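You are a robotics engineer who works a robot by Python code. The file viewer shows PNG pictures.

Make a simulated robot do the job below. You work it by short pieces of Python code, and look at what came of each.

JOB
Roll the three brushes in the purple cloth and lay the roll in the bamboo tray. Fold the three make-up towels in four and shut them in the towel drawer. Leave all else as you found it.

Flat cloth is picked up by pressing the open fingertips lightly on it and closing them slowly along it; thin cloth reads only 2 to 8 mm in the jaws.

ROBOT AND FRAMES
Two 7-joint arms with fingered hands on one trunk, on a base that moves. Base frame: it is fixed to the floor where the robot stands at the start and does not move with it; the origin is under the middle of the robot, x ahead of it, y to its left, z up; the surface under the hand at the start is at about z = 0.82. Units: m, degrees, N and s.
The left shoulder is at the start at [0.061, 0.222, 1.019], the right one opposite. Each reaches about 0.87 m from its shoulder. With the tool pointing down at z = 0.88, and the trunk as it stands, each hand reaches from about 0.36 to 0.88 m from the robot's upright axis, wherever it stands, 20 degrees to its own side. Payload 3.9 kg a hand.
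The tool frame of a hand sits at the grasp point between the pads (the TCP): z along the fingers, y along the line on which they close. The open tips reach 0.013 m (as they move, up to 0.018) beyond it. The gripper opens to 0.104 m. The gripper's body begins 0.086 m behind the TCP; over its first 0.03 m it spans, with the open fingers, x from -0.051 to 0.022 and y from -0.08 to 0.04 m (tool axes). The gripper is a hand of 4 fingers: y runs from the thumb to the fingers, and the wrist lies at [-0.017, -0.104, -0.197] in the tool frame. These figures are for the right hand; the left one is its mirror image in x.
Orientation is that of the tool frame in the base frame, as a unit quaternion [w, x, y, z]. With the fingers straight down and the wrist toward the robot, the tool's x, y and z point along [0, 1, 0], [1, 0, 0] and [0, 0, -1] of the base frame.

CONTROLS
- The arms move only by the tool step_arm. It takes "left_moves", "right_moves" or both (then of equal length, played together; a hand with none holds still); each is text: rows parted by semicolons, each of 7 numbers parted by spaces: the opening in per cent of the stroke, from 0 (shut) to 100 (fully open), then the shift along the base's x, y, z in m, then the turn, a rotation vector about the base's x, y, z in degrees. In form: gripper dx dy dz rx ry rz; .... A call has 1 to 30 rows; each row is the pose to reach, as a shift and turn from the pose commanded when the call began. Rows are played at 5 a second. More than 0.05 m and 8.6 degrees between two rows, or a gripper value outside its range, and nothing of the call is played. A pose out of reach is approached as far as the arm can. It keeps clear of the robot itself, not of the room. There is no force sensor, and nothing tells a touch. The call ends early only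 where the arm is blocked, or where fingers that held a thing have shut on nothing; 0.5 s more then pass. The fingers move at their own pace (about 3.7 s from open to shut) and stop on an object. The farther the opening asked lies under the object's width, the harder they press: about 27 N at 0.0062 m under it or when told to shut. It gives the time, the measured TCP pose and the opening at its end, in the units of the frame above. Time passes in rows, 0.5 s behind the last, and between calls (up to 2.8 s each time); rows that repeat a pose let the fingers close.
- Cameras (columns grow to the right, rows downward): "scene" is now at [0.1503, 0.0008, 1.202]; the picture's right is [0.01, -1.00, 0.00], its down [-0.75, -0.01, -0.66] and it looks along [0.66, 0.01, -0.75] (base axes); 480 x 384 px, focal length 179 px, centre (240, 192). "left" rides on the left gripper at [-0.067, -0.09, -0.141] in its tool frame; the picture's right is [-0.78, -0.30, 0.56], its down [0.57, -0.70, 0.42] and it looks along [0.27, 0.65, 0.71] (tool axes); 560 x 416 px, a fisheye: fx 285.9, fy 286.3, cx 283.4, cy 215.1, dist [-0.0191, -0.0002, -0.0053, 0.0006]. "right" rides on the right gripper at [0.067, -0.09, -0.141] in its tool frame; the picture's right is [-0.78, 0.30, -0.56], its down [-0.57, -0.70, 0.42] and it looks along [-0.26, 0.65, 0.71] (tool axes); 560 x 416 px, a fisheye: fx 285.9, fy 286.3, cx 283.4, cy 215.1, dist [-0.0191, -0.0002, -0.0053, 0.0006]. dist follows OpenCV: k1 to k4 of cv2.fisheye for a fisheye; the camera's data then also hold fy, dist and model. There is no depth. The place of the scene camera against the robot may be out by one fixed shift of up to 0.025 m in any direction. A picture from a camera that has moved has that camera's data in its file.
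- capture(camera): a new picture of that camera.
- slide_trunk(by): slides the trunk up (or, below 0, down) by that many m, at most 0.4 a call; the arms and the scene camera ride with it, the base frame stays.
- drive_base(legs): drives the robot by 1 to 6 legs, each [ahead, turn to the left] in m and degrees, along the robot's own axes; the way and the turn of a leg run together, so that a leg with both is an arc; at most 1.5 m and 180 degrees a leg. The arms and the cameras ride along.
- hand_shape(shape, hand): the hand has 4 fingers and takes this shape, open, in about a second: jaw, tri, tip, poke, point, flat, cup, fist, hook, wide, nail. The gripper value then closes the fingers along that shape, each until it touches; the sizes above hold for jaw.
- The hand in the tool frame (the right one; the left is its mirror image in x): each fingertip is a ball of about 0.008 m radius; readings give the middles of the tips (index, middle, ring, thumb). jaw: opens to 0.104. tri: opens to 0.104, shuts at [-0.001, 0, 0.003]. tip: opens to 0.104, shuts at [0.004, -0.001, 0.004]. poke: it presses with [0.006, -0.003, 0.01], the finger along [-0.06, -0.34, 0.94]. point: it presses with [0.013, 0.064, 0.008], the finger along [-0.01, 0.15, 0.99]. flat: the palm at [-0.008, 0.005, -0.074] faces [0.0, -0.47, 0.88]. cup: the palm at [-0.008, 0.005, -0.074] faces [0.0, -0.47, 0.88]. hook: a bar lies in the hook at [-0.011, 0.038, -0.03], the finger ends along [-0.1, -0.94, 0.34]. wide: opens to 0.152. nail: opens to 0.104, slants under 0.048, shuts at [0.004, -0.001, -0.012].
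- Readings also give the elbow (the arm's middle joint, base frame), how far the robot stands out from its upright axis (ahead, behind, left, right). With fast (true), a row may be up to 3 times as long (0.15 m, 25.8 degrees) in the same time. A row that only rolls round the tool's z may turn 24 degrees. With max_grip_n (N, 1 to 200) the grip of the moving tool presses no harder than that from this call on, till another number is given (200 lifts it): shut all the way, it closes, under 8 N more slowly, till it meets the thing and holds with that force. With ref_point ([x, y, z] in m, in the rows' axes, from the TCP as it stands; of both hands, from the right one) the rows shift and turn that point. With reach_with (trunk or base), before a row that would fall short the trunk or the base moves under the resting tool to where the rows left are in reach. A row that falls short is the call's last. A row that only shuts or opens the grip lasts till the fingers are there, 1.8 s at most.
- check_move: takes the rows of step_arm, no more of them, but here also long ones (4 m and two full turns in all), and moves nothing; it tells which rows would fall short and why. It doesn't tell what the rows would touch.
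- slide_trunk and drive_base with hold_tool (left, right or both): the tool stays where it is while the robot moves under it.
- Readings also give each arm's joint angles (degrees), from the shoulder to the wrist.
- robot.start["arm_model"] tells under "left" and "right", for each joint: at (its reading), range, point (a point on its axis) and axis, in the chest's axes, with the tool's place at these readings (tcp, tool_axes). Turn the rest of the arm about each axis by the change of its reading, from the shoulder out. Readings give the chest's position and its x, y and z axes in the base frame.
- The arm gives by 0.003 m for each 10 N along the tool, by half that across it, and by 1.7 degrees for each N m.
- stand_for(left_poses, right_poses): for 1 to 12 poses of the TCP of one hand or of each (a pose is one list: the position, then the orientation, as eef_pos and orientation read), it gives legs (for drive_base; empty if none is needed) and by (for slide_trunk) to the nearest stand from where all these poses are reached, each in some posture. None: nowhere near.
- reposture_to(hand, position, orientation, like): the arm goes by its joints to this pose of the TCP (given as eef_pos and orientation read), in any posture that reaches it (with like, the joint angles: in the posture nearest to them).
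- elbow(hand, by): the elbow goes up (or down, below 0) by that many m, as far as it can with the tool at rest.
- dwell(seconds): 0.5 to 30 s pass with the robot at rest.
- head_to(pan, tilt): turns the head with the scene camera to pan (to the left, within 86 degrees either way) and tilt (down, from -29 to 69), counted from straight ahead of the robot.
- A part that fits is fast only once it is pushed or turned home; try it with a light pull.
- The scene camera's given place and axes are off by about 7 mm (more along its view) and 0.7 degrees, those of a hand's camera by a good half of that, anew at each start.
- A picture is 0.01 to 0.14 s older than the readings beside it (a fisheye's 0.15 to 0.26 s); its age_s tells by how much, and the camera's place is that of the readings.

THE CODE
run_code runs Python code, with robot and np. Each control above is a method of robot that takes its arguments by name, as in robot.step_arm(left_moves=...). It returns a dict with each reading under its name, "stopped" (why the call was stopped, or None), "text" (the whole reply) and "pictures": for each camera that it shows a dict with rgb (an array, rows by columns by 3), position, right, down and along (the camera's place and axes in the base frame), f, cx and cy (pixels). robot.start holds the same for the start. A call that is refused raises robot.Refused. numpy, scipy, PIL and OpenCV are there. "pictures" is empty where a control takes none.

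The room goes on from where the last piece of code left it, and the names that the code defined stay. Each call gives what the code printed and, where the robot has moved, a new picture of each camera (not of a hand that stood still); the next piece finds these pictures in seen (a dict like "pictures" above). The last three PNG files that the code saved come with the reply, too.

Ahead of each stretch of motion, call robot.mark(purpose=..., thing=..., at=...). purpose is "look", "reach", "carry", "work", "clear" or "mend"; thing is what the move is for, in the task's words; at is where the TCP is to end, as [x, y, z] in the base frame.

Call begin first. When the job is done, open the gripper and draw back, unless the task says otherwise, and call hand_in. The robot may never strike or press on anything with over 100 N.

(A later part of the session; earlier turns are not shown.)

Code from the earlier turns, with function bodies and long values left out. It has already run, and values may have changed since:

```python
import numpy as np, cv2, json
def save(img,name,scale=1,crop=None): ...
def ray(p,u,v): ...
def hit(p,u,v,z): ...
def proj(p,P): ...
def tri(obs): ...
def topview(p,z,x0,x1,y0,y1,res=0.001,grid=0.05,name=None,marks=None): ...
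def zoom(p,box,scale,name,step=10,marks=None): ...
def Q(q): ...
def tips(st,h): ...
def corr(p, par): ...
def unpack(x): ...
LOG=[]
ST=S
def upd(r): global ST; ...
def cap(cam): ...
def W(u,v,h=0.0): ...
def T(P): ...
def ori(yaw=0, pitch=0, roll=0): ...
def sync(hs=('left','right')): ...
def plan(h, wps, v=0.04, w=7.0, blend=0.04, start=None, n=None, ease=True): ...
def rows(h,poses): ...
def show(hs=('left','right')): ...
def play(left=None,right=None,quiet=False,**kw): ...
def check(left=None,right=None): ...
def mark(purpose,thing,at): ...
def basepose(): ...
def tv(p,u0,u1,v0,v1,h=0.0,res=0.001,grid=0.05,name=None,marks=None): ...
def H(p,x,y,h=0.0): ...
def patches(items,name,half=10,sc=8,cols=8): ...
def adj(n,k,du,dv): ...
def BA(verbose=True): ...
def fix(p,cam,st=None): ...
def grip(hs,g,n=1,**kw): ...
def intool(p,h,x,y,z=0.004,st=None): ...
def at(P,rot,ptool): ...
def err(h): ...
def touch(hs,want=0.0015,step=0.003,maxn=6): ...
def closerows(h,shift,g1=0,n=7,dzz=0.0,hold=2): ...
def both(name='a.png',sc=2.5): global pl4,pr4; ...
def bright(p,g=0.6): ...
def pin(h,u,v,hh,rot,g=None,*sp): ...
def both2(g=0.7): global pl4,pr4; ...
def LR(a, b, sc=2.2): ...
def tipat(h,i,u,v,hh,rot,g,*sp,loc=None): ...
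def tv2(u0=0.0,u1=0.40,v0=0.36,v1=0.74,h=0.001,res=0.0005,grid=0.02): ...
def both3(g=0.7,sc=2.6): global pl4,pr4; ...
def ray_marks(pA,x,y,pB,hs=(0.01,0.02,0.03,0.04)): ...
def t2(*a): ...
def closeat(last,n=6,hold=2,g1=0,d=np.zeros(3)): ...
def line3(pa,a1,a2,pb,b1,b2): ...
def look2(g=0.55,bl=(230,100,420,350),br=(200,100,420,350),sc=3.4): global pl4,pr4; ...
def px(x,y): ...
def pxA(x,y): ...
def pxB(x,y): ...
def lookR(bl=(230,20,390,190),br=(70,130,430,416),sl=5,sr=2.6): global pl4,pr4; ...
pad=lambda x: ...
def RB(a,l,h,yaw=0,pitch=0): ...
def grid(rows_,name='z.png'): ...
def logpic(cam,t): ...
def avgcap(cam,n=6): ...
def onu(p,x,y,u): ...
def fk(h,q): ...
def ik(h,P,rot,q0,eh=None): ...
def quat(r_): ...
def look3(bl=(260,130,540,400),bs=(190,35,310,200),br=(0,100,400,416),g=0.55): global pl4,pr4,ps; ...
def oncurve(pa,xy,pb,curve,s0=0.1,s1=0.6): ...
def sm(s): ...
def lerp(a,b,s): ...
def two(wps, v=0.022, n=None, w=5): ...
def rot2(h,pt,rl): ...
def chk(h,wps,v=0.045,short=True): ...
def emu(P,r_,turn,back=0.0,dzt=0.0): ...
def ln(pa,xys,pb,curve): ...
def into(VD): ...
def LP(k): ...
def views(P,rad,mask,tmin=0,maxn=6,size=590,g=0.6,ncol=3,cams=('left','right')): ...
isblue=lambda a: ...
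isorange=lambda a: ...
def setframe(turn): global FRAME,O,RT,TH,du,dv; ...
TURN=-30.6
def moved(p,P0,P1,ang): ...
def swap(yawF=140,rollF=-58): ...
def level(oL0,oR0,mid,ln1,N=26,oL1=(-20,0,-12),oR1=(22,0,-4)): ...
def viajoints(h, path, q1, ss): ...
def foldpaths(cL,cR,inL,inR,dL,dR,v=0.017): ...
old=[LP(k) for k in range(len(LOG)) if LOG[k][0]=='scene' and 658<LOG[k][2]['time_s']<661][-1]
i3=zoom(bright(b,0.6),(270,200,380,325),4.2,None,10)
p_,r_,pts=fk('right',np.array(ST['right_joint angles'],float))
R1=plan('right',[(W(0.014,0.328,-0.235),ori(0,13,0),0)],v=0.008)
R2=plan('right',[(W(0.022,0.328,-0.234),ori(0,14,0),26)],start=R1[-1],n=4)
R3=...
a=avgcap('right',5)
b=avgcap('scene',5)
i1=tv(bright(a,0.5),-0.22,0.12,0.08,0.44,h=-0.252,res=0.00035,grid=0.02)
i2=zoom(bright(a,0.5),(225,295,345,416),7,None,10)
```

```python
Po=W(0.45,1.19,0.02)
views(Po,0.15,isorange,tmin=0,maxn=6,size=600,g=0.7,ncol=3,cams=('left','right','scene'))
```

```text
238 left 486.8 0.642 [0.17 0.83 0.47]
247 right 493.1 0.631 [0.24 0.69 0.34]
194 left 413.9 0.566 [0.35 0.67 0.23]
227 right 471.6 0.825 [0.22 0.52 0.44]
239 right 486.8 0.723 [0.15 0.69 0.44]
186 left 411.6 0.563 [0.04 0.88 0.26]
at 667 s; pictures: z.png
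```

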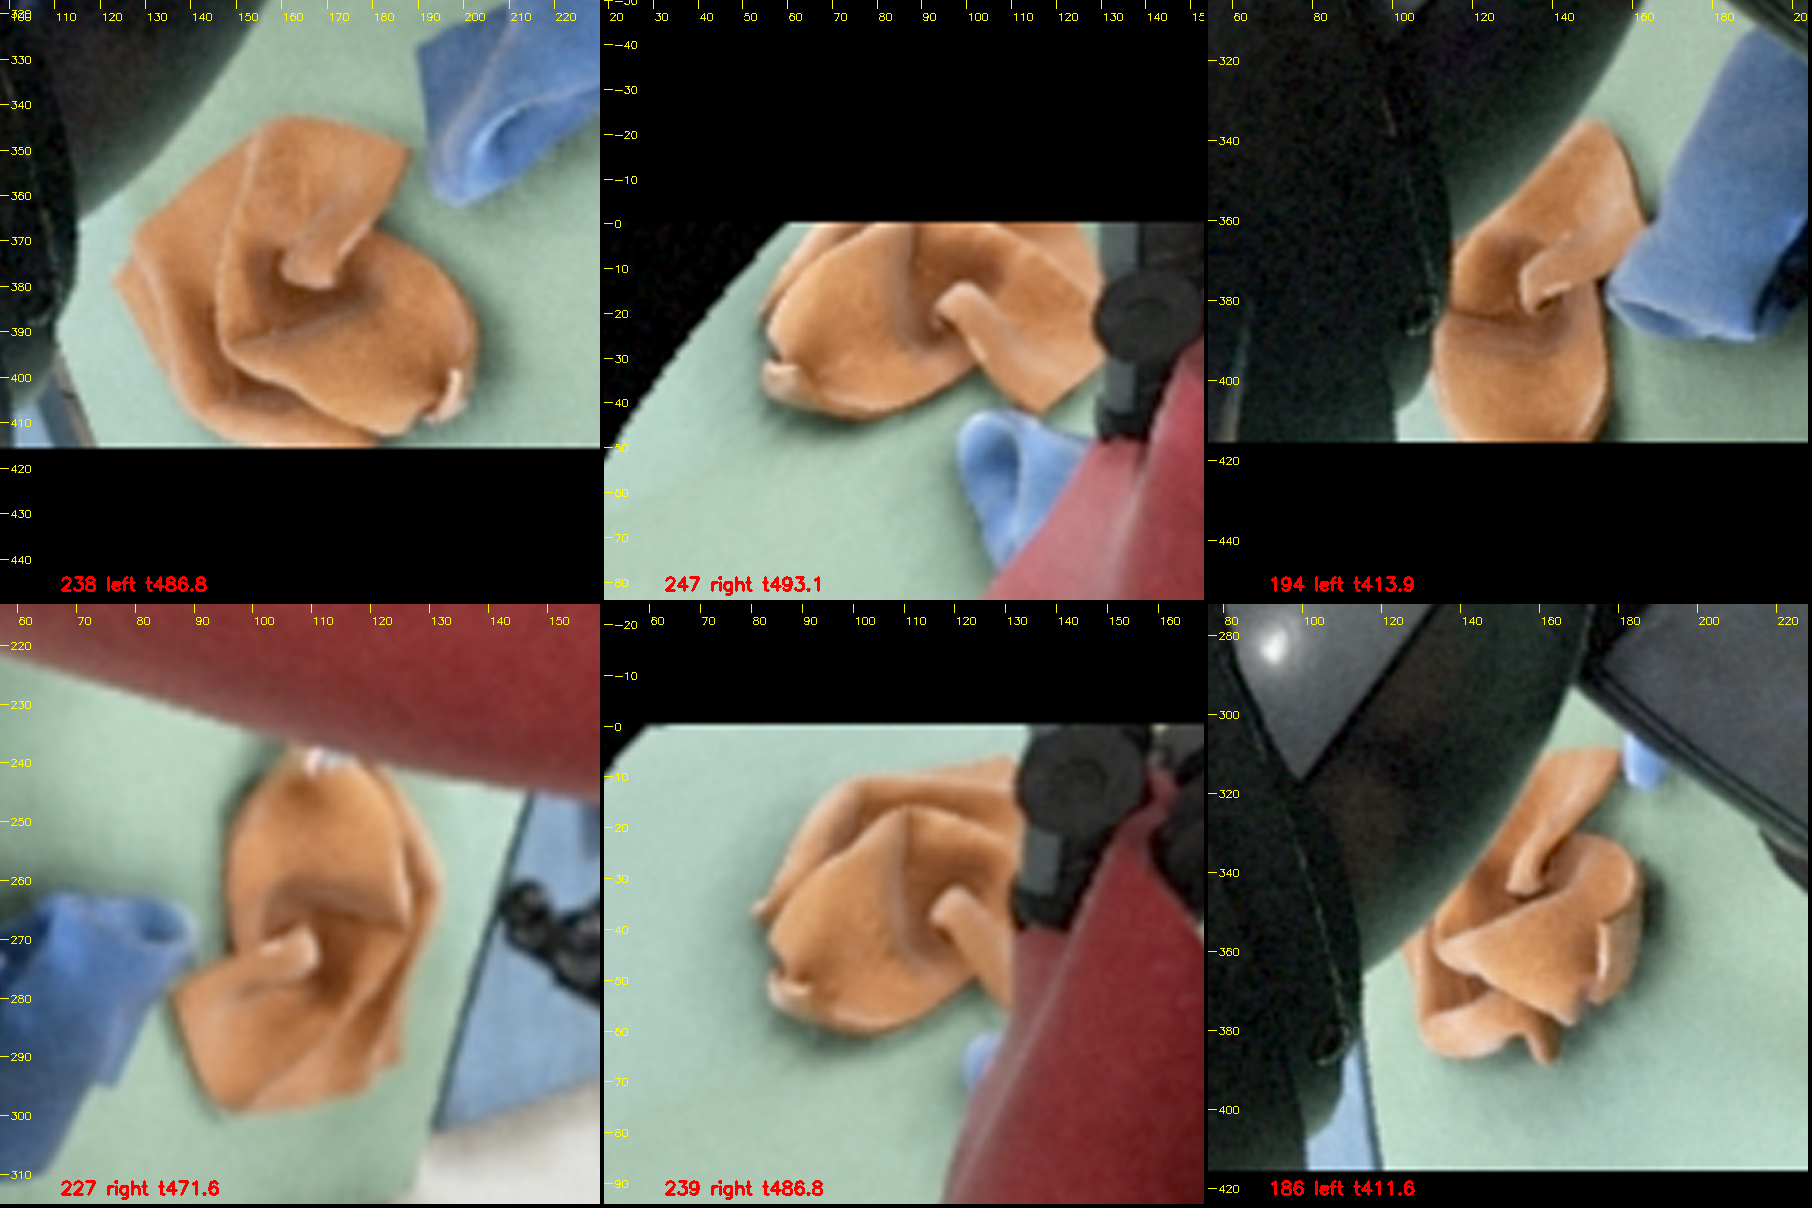

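```python
views(Po,0.15,isorange,tmin=560,maxn=6,size=600,g=0.7,ncol=3,cams=('left','right','scene'))
b=avgcap('scene',8)
zoom(bright(b,0.8),(0,185,70,265),11,'z2.png',5)
```

```text
315 right 606.3 1.094 [0.04 0.28 0.47]
299 right 573.9 1.183 [-0.02  0.15  0.33]
310 right 589.0 1.077 [0.13 0.2  0.28]
346 right 646.7 0.888 [0.1  0.43 0.31]
312 right 596.7 1.003 [0.17 0.27 0.3 ]
at 667 s; pictures: z.png, z2.png
```

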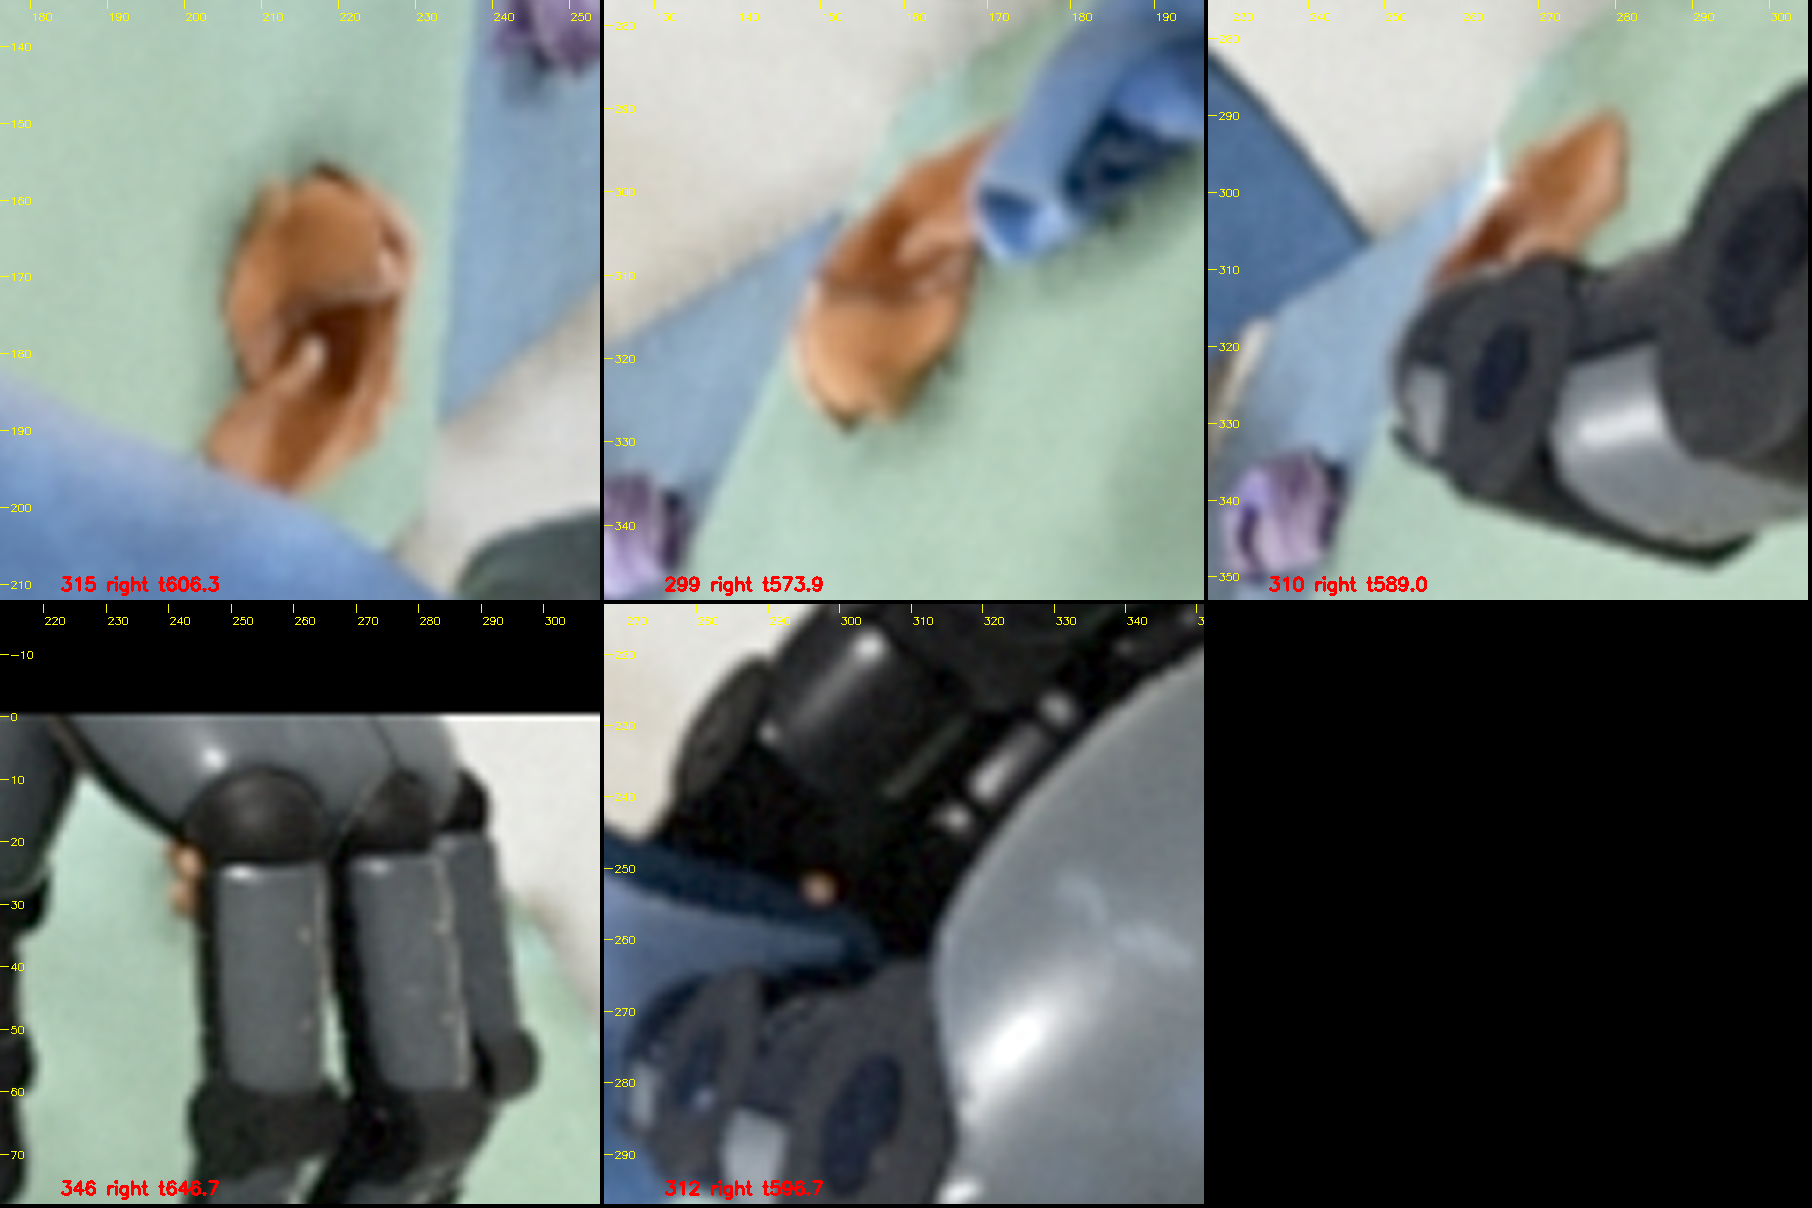

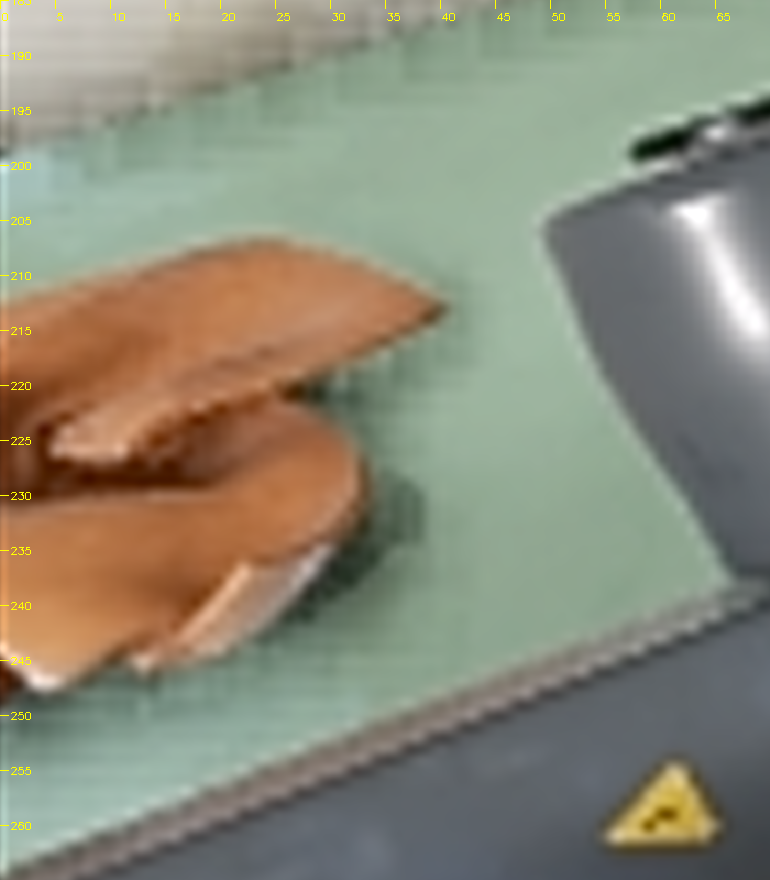

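```python
A,B,C,D=LP(238),LP(227),LP(186),LP(239)
print('K1',t2((A,187.5,350),(B,87,278.5),(b,40.5,213),(C,180,310)))
print('hem crest',t2((A,166,378),(B,108,270),(b,7,225.5),(C,156,342)))
print('tip',t2((A,198,399),(b,22,237),(C,175.5,353)))
print('ridge',t2((A,147,392),(C,134,359),(D,110,17)))
ks=[k for k,(c,p,st) in enumerate(LOG) if c=='scene']
ims=[];last=None
for k in ks:
    q=LP(k); key=tuple(np.round(np.r_[q['position'],q['along']],1))
    if key==last: continue
    last=key; x,y=proj(q,Po)
    if 20<x<460 and 10<y<374:
        r_=int(0.15/np.linalg.norm(Po-q['position'])*q['f']*1.3); print(k,LOG[k][2]['time_s'],T(q['position']).round(2),x,y)
        im=zoom(bright(q,0.8),(int(x-r_),int(y-r_),int(x-r_)+2*r_,int(y-r_)+2*r_),600/(2*r_),None,10); cv2.putText(im,str(k),(60,590),0,0.6,(255,0,0),2); ims.append(im)
grid([ims[i:i+3] for i in range(0,min(len(ims),6),3)],'z.png')
```

```text
K1 (array([0.4833, 1.1039, 0.0092]), array([[-1.3,  0.4],
       [-2.3, -2. ],
       [-0.2, -0.3],
       [-2.1, -1. ]]))
hem crest (array([0.4605, 1.1824, 0.0207]), array([[-2. , -0. ],
       [-1.3, -1.5],
       [ 2.1, -0.2],
       [-2.5, -0.1]]))
tip (array([0.3706, 1.1236, 0.031 ]), array([[-0.6,  0.3],
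       [ 1.5, -0. ],
       [-1.1,  0.1]]))
ridge (array([0.4535, 1.2359, 0.0373]), array([[-1.3, -0.3],
       [-0.2, -0.6],
       [-1.1,  1.1]]))
0 1.4 [-0.29  0.19  0.38] 221.01890757009187 110.9133914986765
1 15.9 [-0.21  0.52  0.57] 93.91563002198481 158.00418268198254
162 348.6 [-0.21  0.56  0.57] 170.43791021070865 135.83408292734518
176 371.6 [-0.23  0.6   0.57] 220.8052947876463 129.99445197465752
183 397.0 [-0.23  0.6   0.51] 219.90855230169984 119.68331824336505
185 411.6 [-0.19  0.71  0.51] 132.74525641101786 149.05844362623134
209 433.9 [-0.19  0.71  0.58] 139.674354168201 161.34954484431694
272 531.6 [-0.19  0.71  0.58] 133.88784019288744 163.2409087557247
at 667 s; pictures: z.png
```

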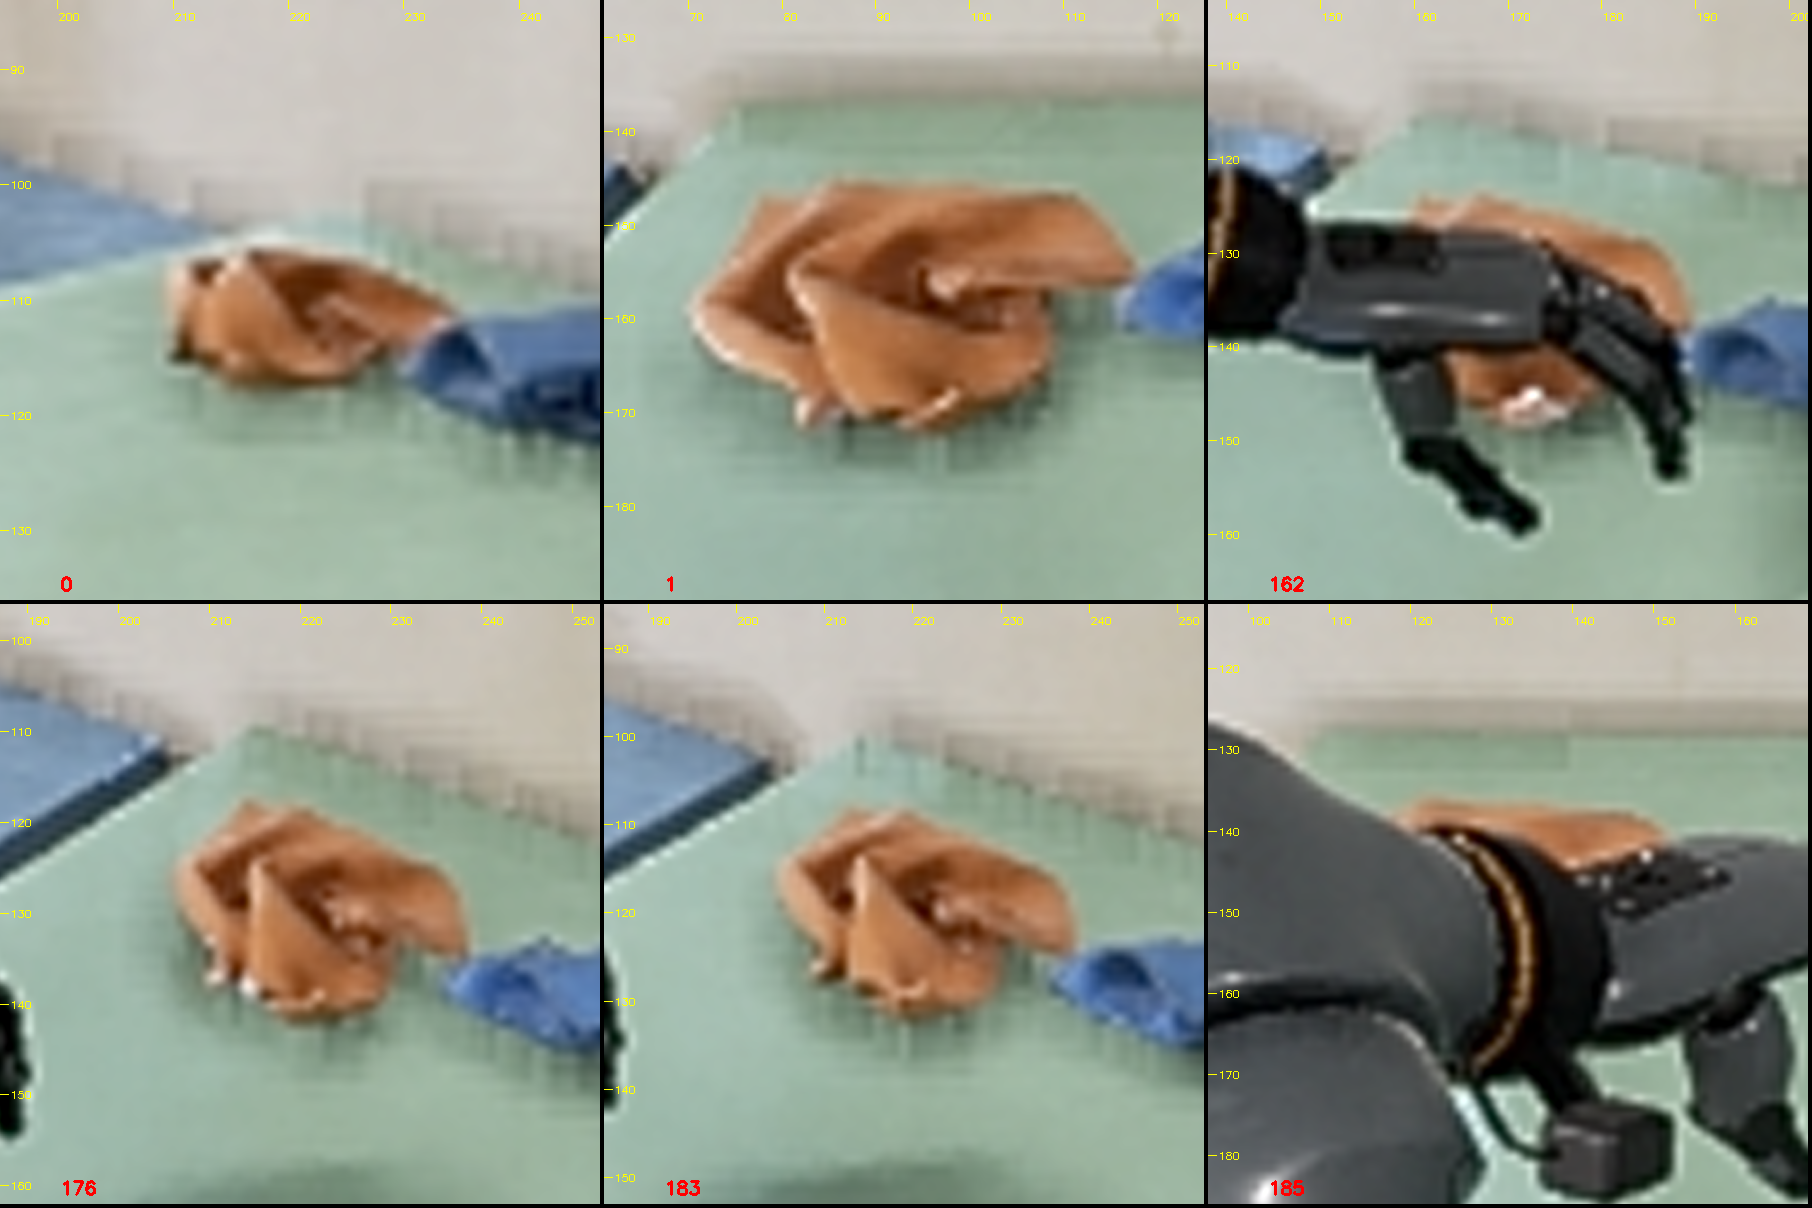

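```python
print(ST['left_joint angles'])
L=plan('left',[(W(0.26,0.92,0.17),ori(5,14,0),42),(W(0.325,1.10,0.125),ori(25,16,0),45)],v=0.035)
check(left=L)
setframe(TURN); PW=W(0.27,0.53,0.24); RW=ori(18,0,80); RM=ori(20,0,35); setframe(0); print(T(PW))
Rr=plan('right',[(W(-0.11,0.31,0.03),ori(0,4,5),80),(W(-0.06,0.29,0.16),RM,60),(PW,RW,45)],v=0.04)
check(right=Rr); print(len(L),len(Rr))
q=np.array(ST['left_joint angles'],float)
for P,r_,g in L[::3]:
    q,e1,e2,el=ik('left',P,r_,q); print(T(P).round(3),q.round(0),round(e1,4),round(e2,1),el.round(2))
```

```text
[-18.0, 77.2, -18.1, 138.6, 4.7, -32.8, 53.3]
check: every row is in reach
left fingertips at the last pose, as now bent (base frame): [[0.915, 0.854, 0.948], [0.91, 0.874, 0.948], [0.903, 0.894, 0.951], [0.859, 0.848, 0.933]]
[0.0935 0.2568 0.24  ]
check: every row is in reach
right fingertips at the last pose, as now bent (base frame): [[0.547, 0.057, 1.067], [0.546, 0.054, 1.048], [0.49, 0.011, 1.039], [0.492, 0.077, 1.059]]
16 16
[0.211 0.686 0.141] [-21.  76. -16. 139.   4. -34.  54.] 0.0 0.0 [-0.03  1.13  0.34]
[0.228 0.766 0.151] [-37.  68.   1. 143.   4. -43.  58.] 0.0 0.0 [-0.1   1.15  0.32]
[0.245 0.851 0.161] [-49.  68.  14. 143.   6. -52.  72.] 0.0 0.0 [-0.13  1.16  0.35]
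[0.266 0.937 0.165] [-52.  63.  22. 139.  12. -60.  75.] 0.0 0.0 [-0.15  1.16  0.34]
[0.3   1.031 0.142] [-51.  60.  24. 127.  11. -56.  76.] 0.0 0.0 [-0.16  1.16  0.33]
[0.325 1.1   0.125] [-48.  59.  24. 116.  12. -53.  77.] 0.0 0.0 [-0.15  1.15  0.32]
at 667 s; pictures: scene
```

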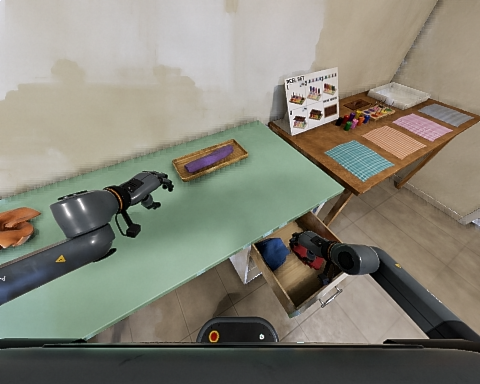

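```python
Rr=plan('right',[(W(-0.11,0.31,0.03),ori(0,4,5),42),(W(-0.06,0.29,0.16),RM,44),(PW,RW,45)],v=0.04)
mark('reach','orange make-up towel',W(0.325,1.10,0.125))
play(left=L,right=Rr)
pl=avgcap('left',5); ps=avgcap('scene',5)
print(proj(pl,W(0.3706,1.1236,0.031)))
zoom(bright(pl,0.8),(130,100,470,400),4,'z.png',10)
```

```text
left uvh [0.3243 1.1005 0.1251] err mm [-0.7  0.5  0.1] deg 0.3 gap 0.0458 q [-44.3, 55.2, 24.3, 116.2, 11.6, -55.0, 71.8] elbow [-0.157  1.146  0.303]
    tips [[-0.0101, 0.0311, 0.0038], [0.0097, 0.0311, 0.0035], [0.0317, 0.0318, 0.0004], [0.0004, -0.0323, 0.0033]]  tip h mm [129.9 130.2 133.4 113.1]
right uvh [0.0943 0.2571 0.2404] err mm [0.9 0.3 0.4] deg 0.3 gap 0.0464 q [24.2, 48.2, -20.9, 70.9, -43.5, 64.5, 172.6] elbow [-0.355  0.247  0.244]
    tips [[0.0106, 0.0312, 0.0036], [-0.0116, 0.0317, 0.0035], [-0.03, -0.0069, -0.0543], [-0.0003, -0.0315, 0.0026]]  tip h mm [250.1 228.3 220.  239.8]
t 670.4 chest [-0.319  0.715  0.41 ] 1.2295
[334.9711 281.4157]
at 670 s; pictures: scene, right, left, z.png
```

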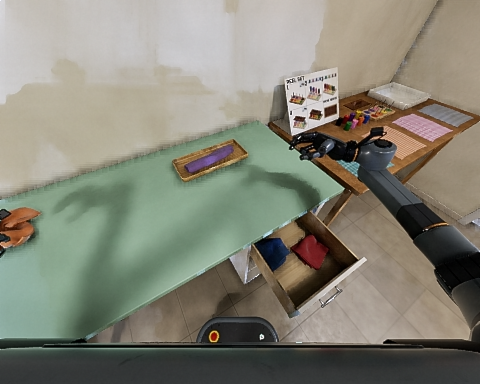

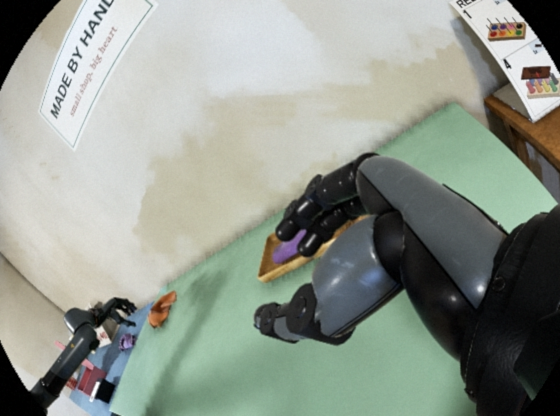

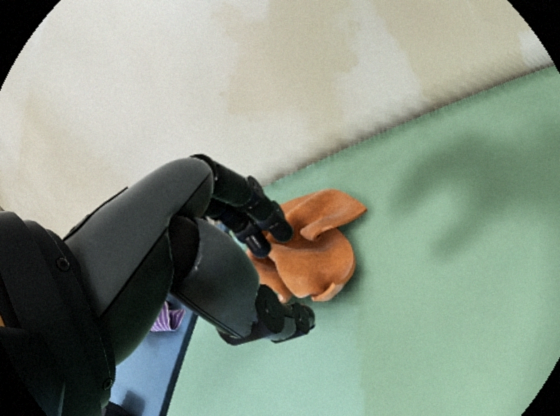

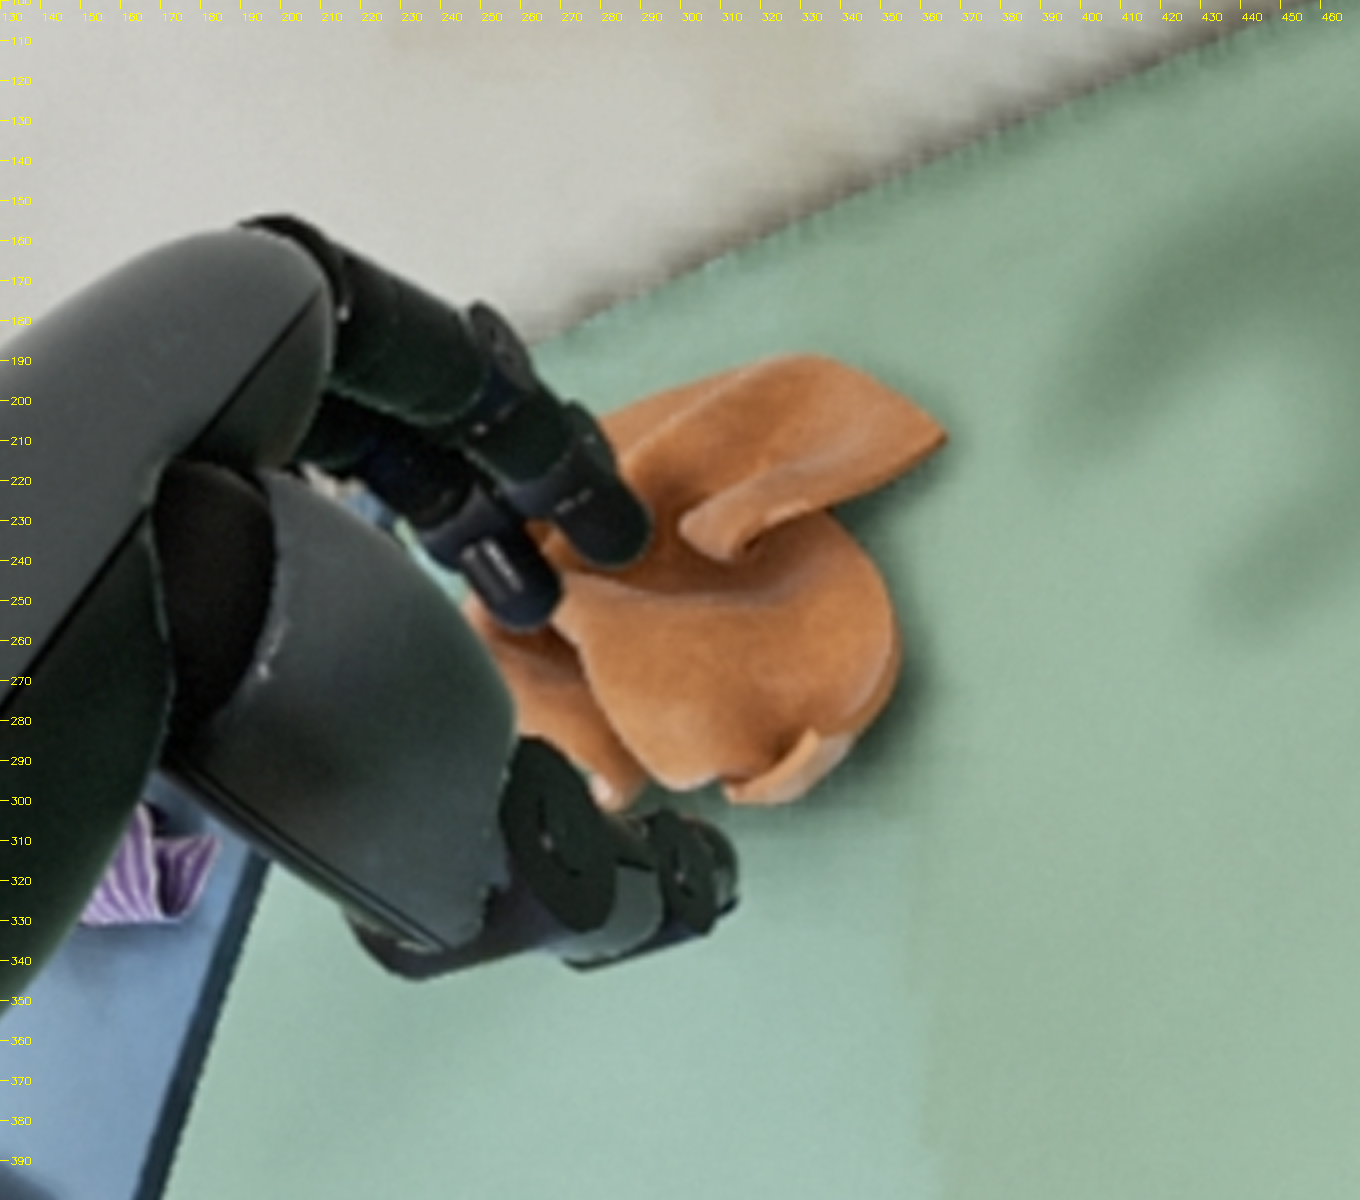

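```python
pl=avgcap('left',10)
i1=zoom(bright(pl,0.9),(295,255,365,310),12,None,5); i2=zoom(bright(A,0.9),(178,380,212,416),16,None,5); i3=zoom(bright(C,0.9),(160,335,192,382),13,None,5); i4=zoom(bright(D,0.9),(75,38,105,66),18,None,5); i5=zoom(bright(b,0.9),(5,225,40,255),17,None,5)
grid([[i1,i2],[i3,i4,i5]],'z.png')
print(T(pl['position']))
```

```text
[0.2394 0.9829 0.2388]
at 670 s; pictures: z.png
```

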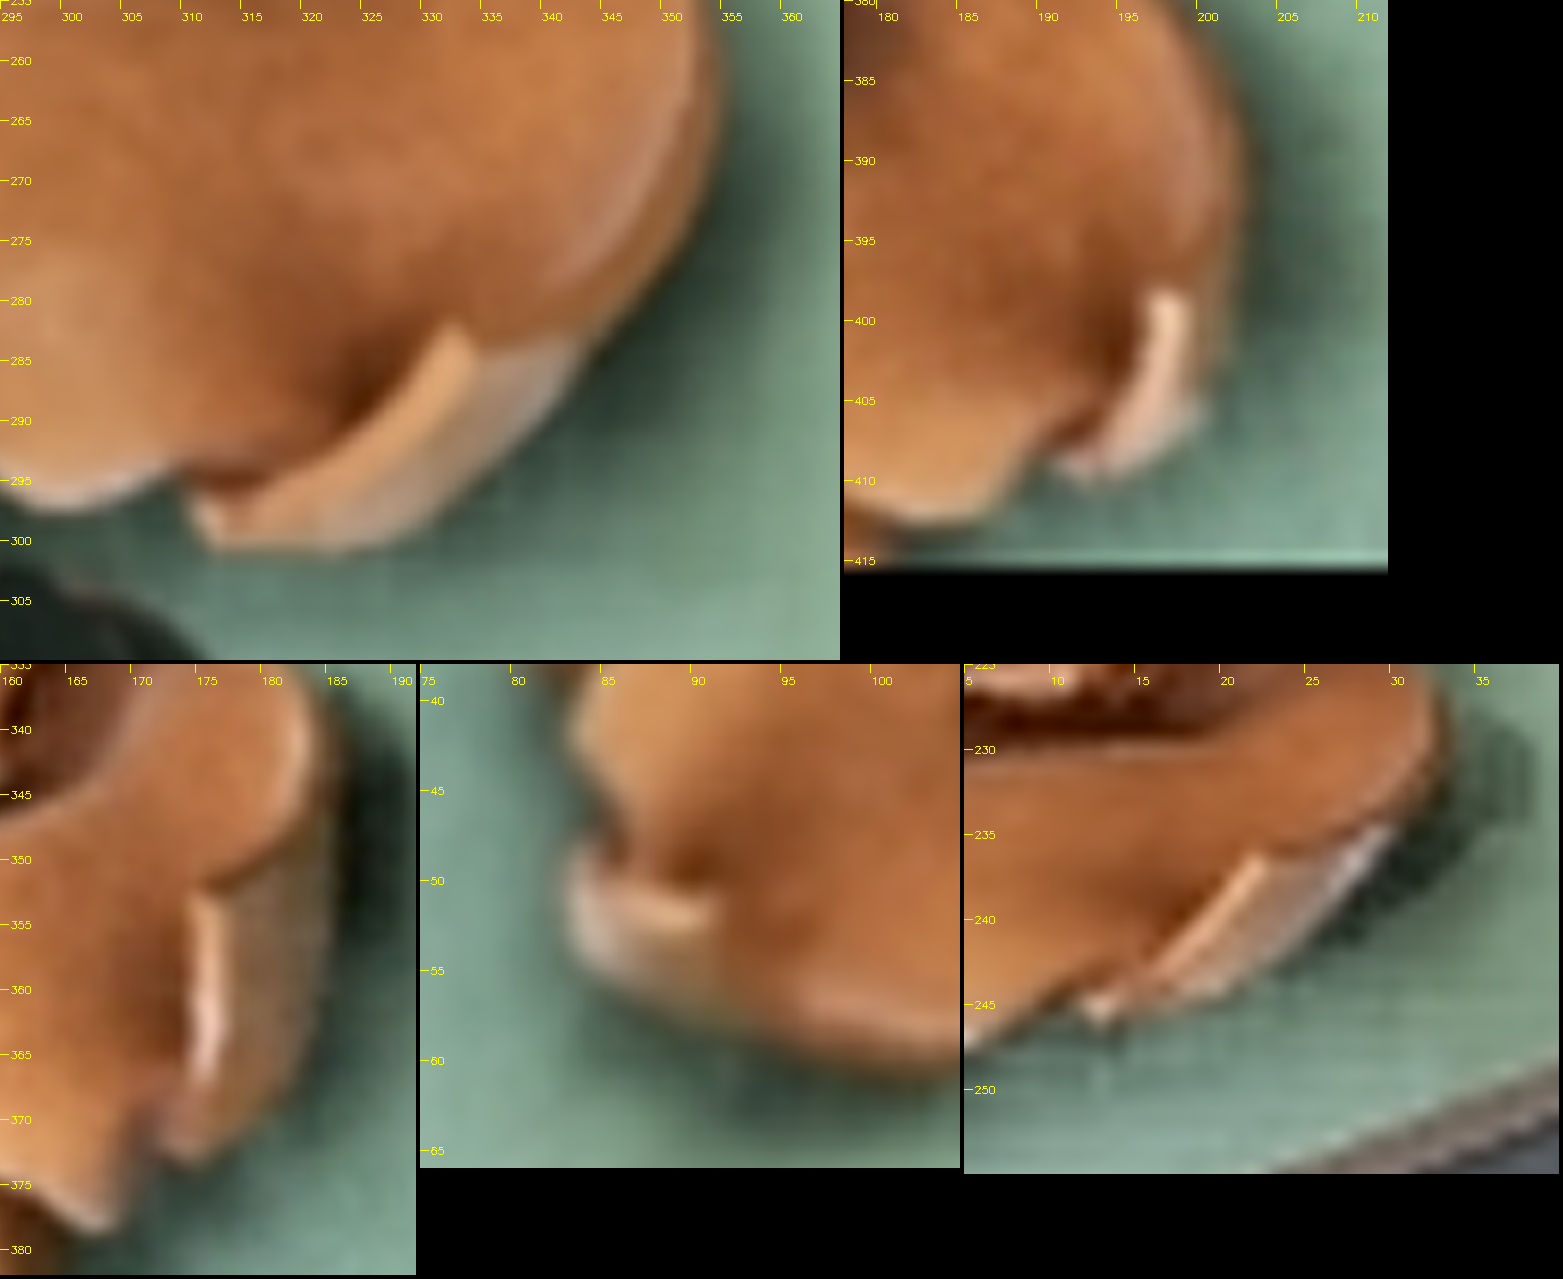

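```python
pr=avgcap('right',6)
print('K1',t2((pl,366.5,209),(A,187.5,350),(B,87,278.5),(b,40.5,213)))
print('K1',t2((pl,366.5,209),(A,187.5,350)))
cA=[(187.5,350),(178,345.5),(168,342.5),(160,342.5),(154,346)]
for xy in [(358,202),(348,194),(338,189),(330,188)]: print('far',xy,oncurve(pl,xy,A,cA,0.2,0.5))
cA=[(187.5,350),(185,358),(181,366),(175,373),(171,379)]
for xy in [(355,217),(343,223),(331,227),(320,233)]: print('near',xy,oncurve(pl,xy,A,cA,0.2,0.5))
i1=zoom(bright(pl,0.9),(290,175,380,250),10,None,5); i2=zoom(bright(A,0.9),(145,335,200,390),13,None,5)
i3=tv(pl,0.33,0.60,1.05,1.30,h=0.012,res=0.0004,grid=0.02); i4=tv(A,0.33,0.60,1.05,1.30,h=0.012,res=0.0004,grid=0.02)
grid([[i1,i2],[i3,i4]],'z.png')
```

```text
K1 (array([0.4818, 1.1036, 0.0105]), array([[-0.4, -4.1],
       [-1.4,  0.8],
       [-1.8, -2.4],
       [-0.4, -0.2]]))
K1 (array([ 0.495 ,  1.1126, -0.0097]), array([[ 0.7,  0.2],
       [-0.4,  0.1]]))
far (358, 202) (array([ 0.5241,  1.1325, -0.0188]), np.float64(0.0539922934675146))
far (348, 194) (array([ 0.5408,  1.1465, -0.0123]), np.float64(0.04981520262828974))
far (338, 189) (array([ 0.5514,  1.1606, -0.0051]), np.float64(0.0922595920589285))
far (330, 188) (array([ 0.5564,  1.1734, -0.0016]), np.float64(0.03189104718853634))
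near (355, 217) (array([0.4703, 1.1201, 0.0081]), np.float64(0.05580882157571293))
near (343, 223) (array([0.4568, 1.1304, 0.0182]), np.float64(0.09841975815662045))
near (331, 227) (array([0.4506, 1.143 , 0.0242]), np.float64(0.06205253918071517))
near (320, 233) (array([0.4477, 1.1593, 0.0229]), np.float64(0.08017671557636304))
at 670 s; pictures: z.png
```

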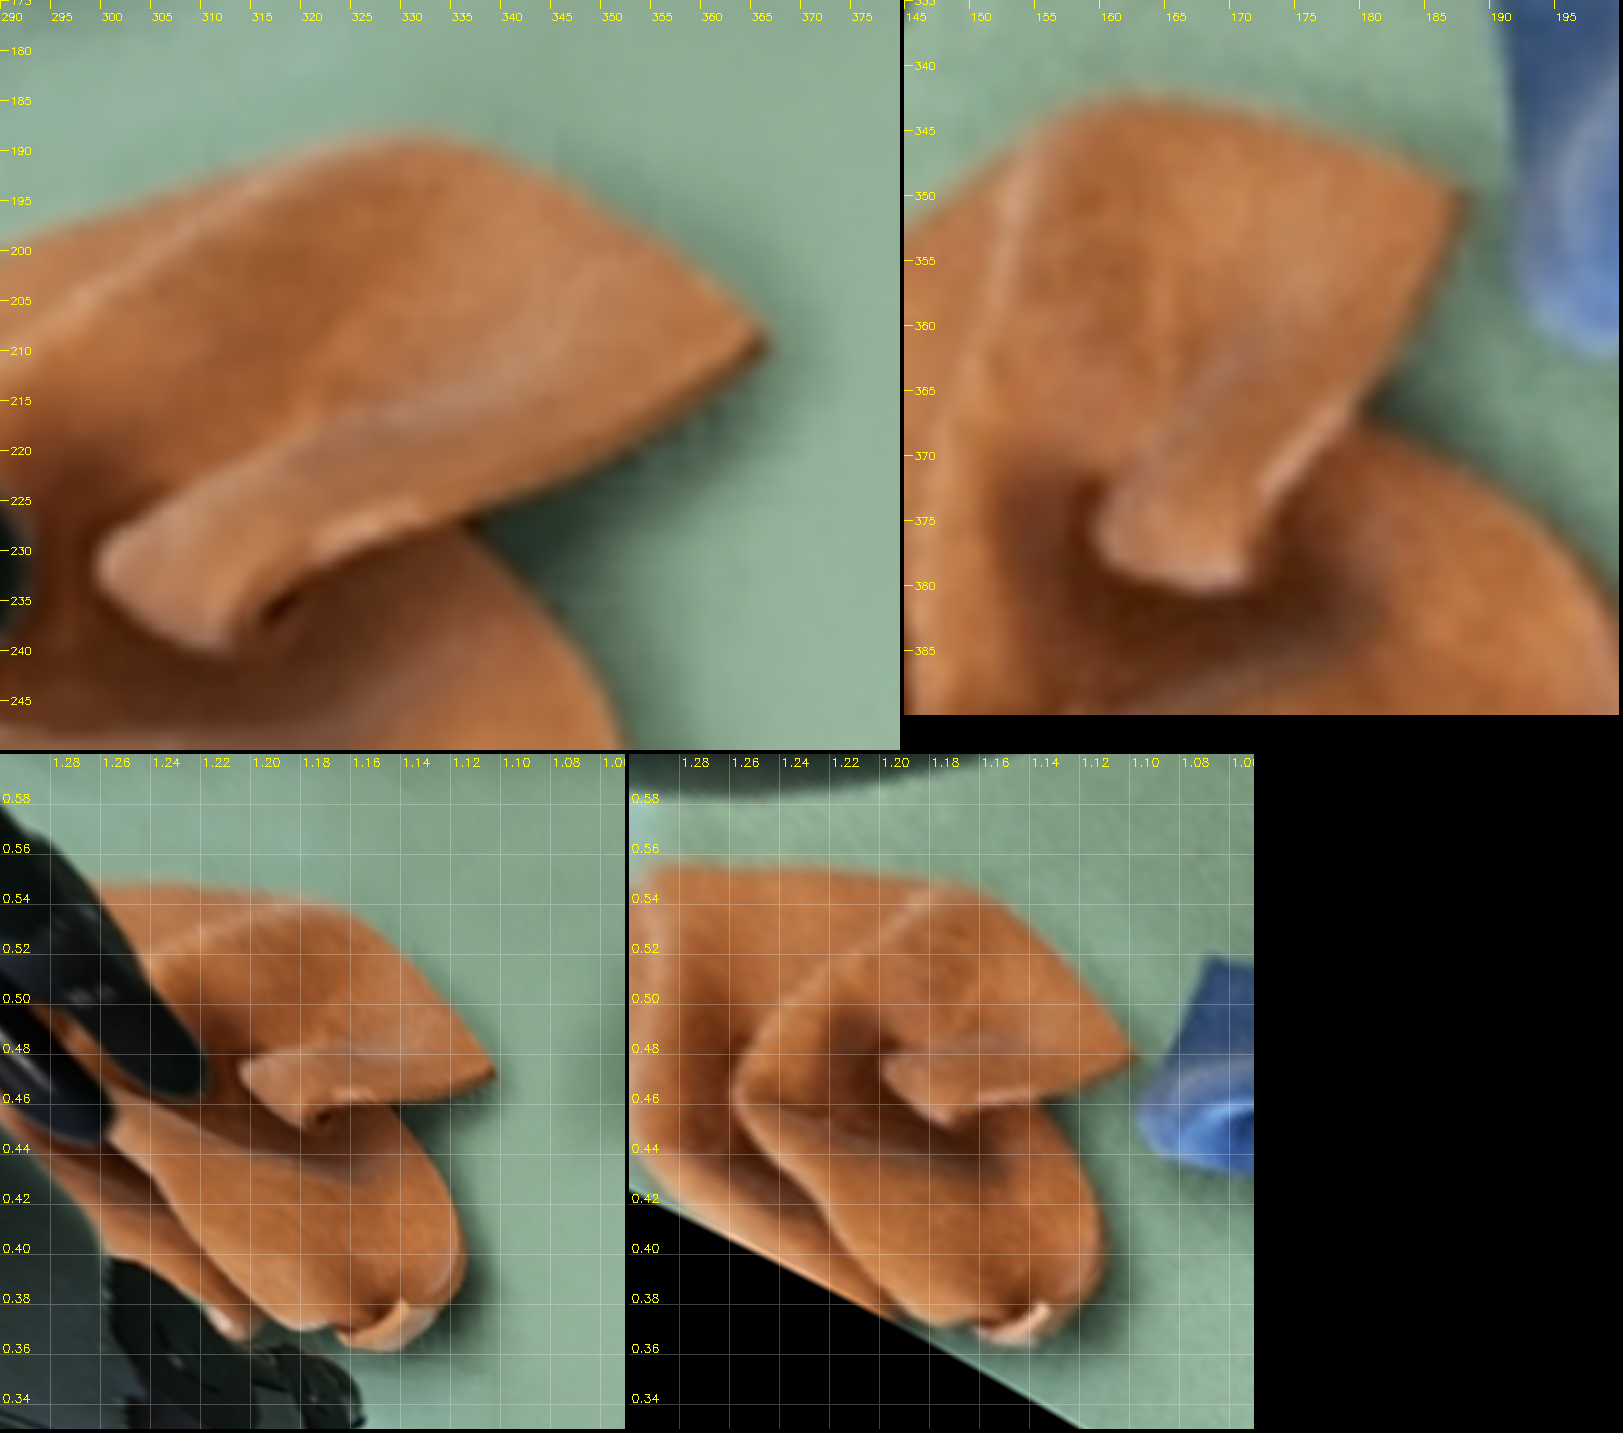

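```python
def thumbpose(tu,tvv,th,rot,g):
    y0=0.008+0.053*g/100
    return W(tu,tvv,th)-rot.apply([0,-y0,0.003])
p_,r_,pts=fk('left',np.array(ST['left_joint angles'],float)); print([T(x).round(3) for x in pts])
for yw,pt in [(45,28),(40,35),(35,35),(30,40),(50,35)]:
    ro=ori(yw,pt,0); P=thumbpose(0.474,1.132,0.009,ro,40)
    print(yw,pt,T(P).round(3),chk('left',[(P,ro,40)]), ik('left',P,ro,np.array(ST['left_joint angles'],float))[0].round(0))
```

```text
[array([-0.181,  0.812,  0.411]), array([-0.159,  0.878,  0.416]), array([-0.167,  0.958,  0.385]), array([-0.157,  1.145,  0.303]), array([-0.051,  1.121,  0.273]), array([0.178, 1.05 , 0.286]), array([0.218, 1.069, 0.252])]
45 28 [0.491 1.149 0.025] (7, 'every row is in reach') [  5.  49.  -2.  55. -20. -48.  94.]
40 35 [0.491 1.146 0.028] (6, 'every row is in reach') [  1.  49.  -3.  56. -33. -43. 104.]
35 35 [0.492 1.145 0.028] (7, 'every row is in reach') [ -1.  48.  -0.  57. -36. -37. 103.]
30 40 [0.492 1.142 0.03 ] (6, 'every row is in reach') [ -3.  50.  -3.  55. -49. -33. 118.]
50 35 [0.488 1.149 0.028] (7, 'every row is in reach') [  7.  48.  -7.  52. -29. -54. 105.]
at 670 s; pictures: scene
```

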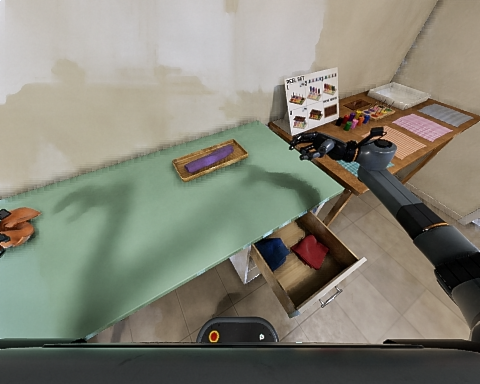

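```python
ro=ori(45,30,0)
P0=thumbpose(0.42,1.078,0.06,ro,42); P1=thumbpose(0.450,1.106,0.014,ro,42)
L=plan('left',[(P0,ori(42,28,0),42),(P1,ro,42,0.015)],v=0.03); check(left=L)
mark('reach','orange make-up towel',P1)
play(left=L)
pl=avgcap('left',6); pr=avgcap('right',6); ps=avgcap('scene',6)
i1=zoom(bright(pl,0.8),(220,170,420,370),5,None,10,marks=[proj(pl,W(0.481,1.106,0.005)),proj(pl,W(0.453,1.135,0.02))]); i2=zoom(bright(pr,0.8),(130,270,200,340),12,None,10)
grid([[i1,i2]],'z.png')
```

```text
check: every row is in reach
left fingertips at the last pose, as now bent (base frame): [[1.059, 0.864, 0.863], [1.047, 0.881, 0.863], [1.033, 0.897, 0.866], [1.009, 0.84, 0.832]]
left uvh [0.4673 1.1228 0.0315] err mm [-0.2 -0.7 -0.2] deg 0.3 gap 0.0437 q [-1.3, 49.8, -4.4, 67.2, -21.0, -55.3, 97.6] elbow [-0.013  1.049  0.221]
    tips [[-0.0085, 0.0302, 0.004], [0.0109, 0.03, 0.0038], [0.0319, 0.03, 0.0001], [-0.0004, -0.0313, 0.0029]]  tip h mm [43.1 43.2 46.4 13.4]
t 672.8 chest [-0.319  0.716  0.41 ] 1.2289
at 673 s; pictures: scene, left, z.png
```

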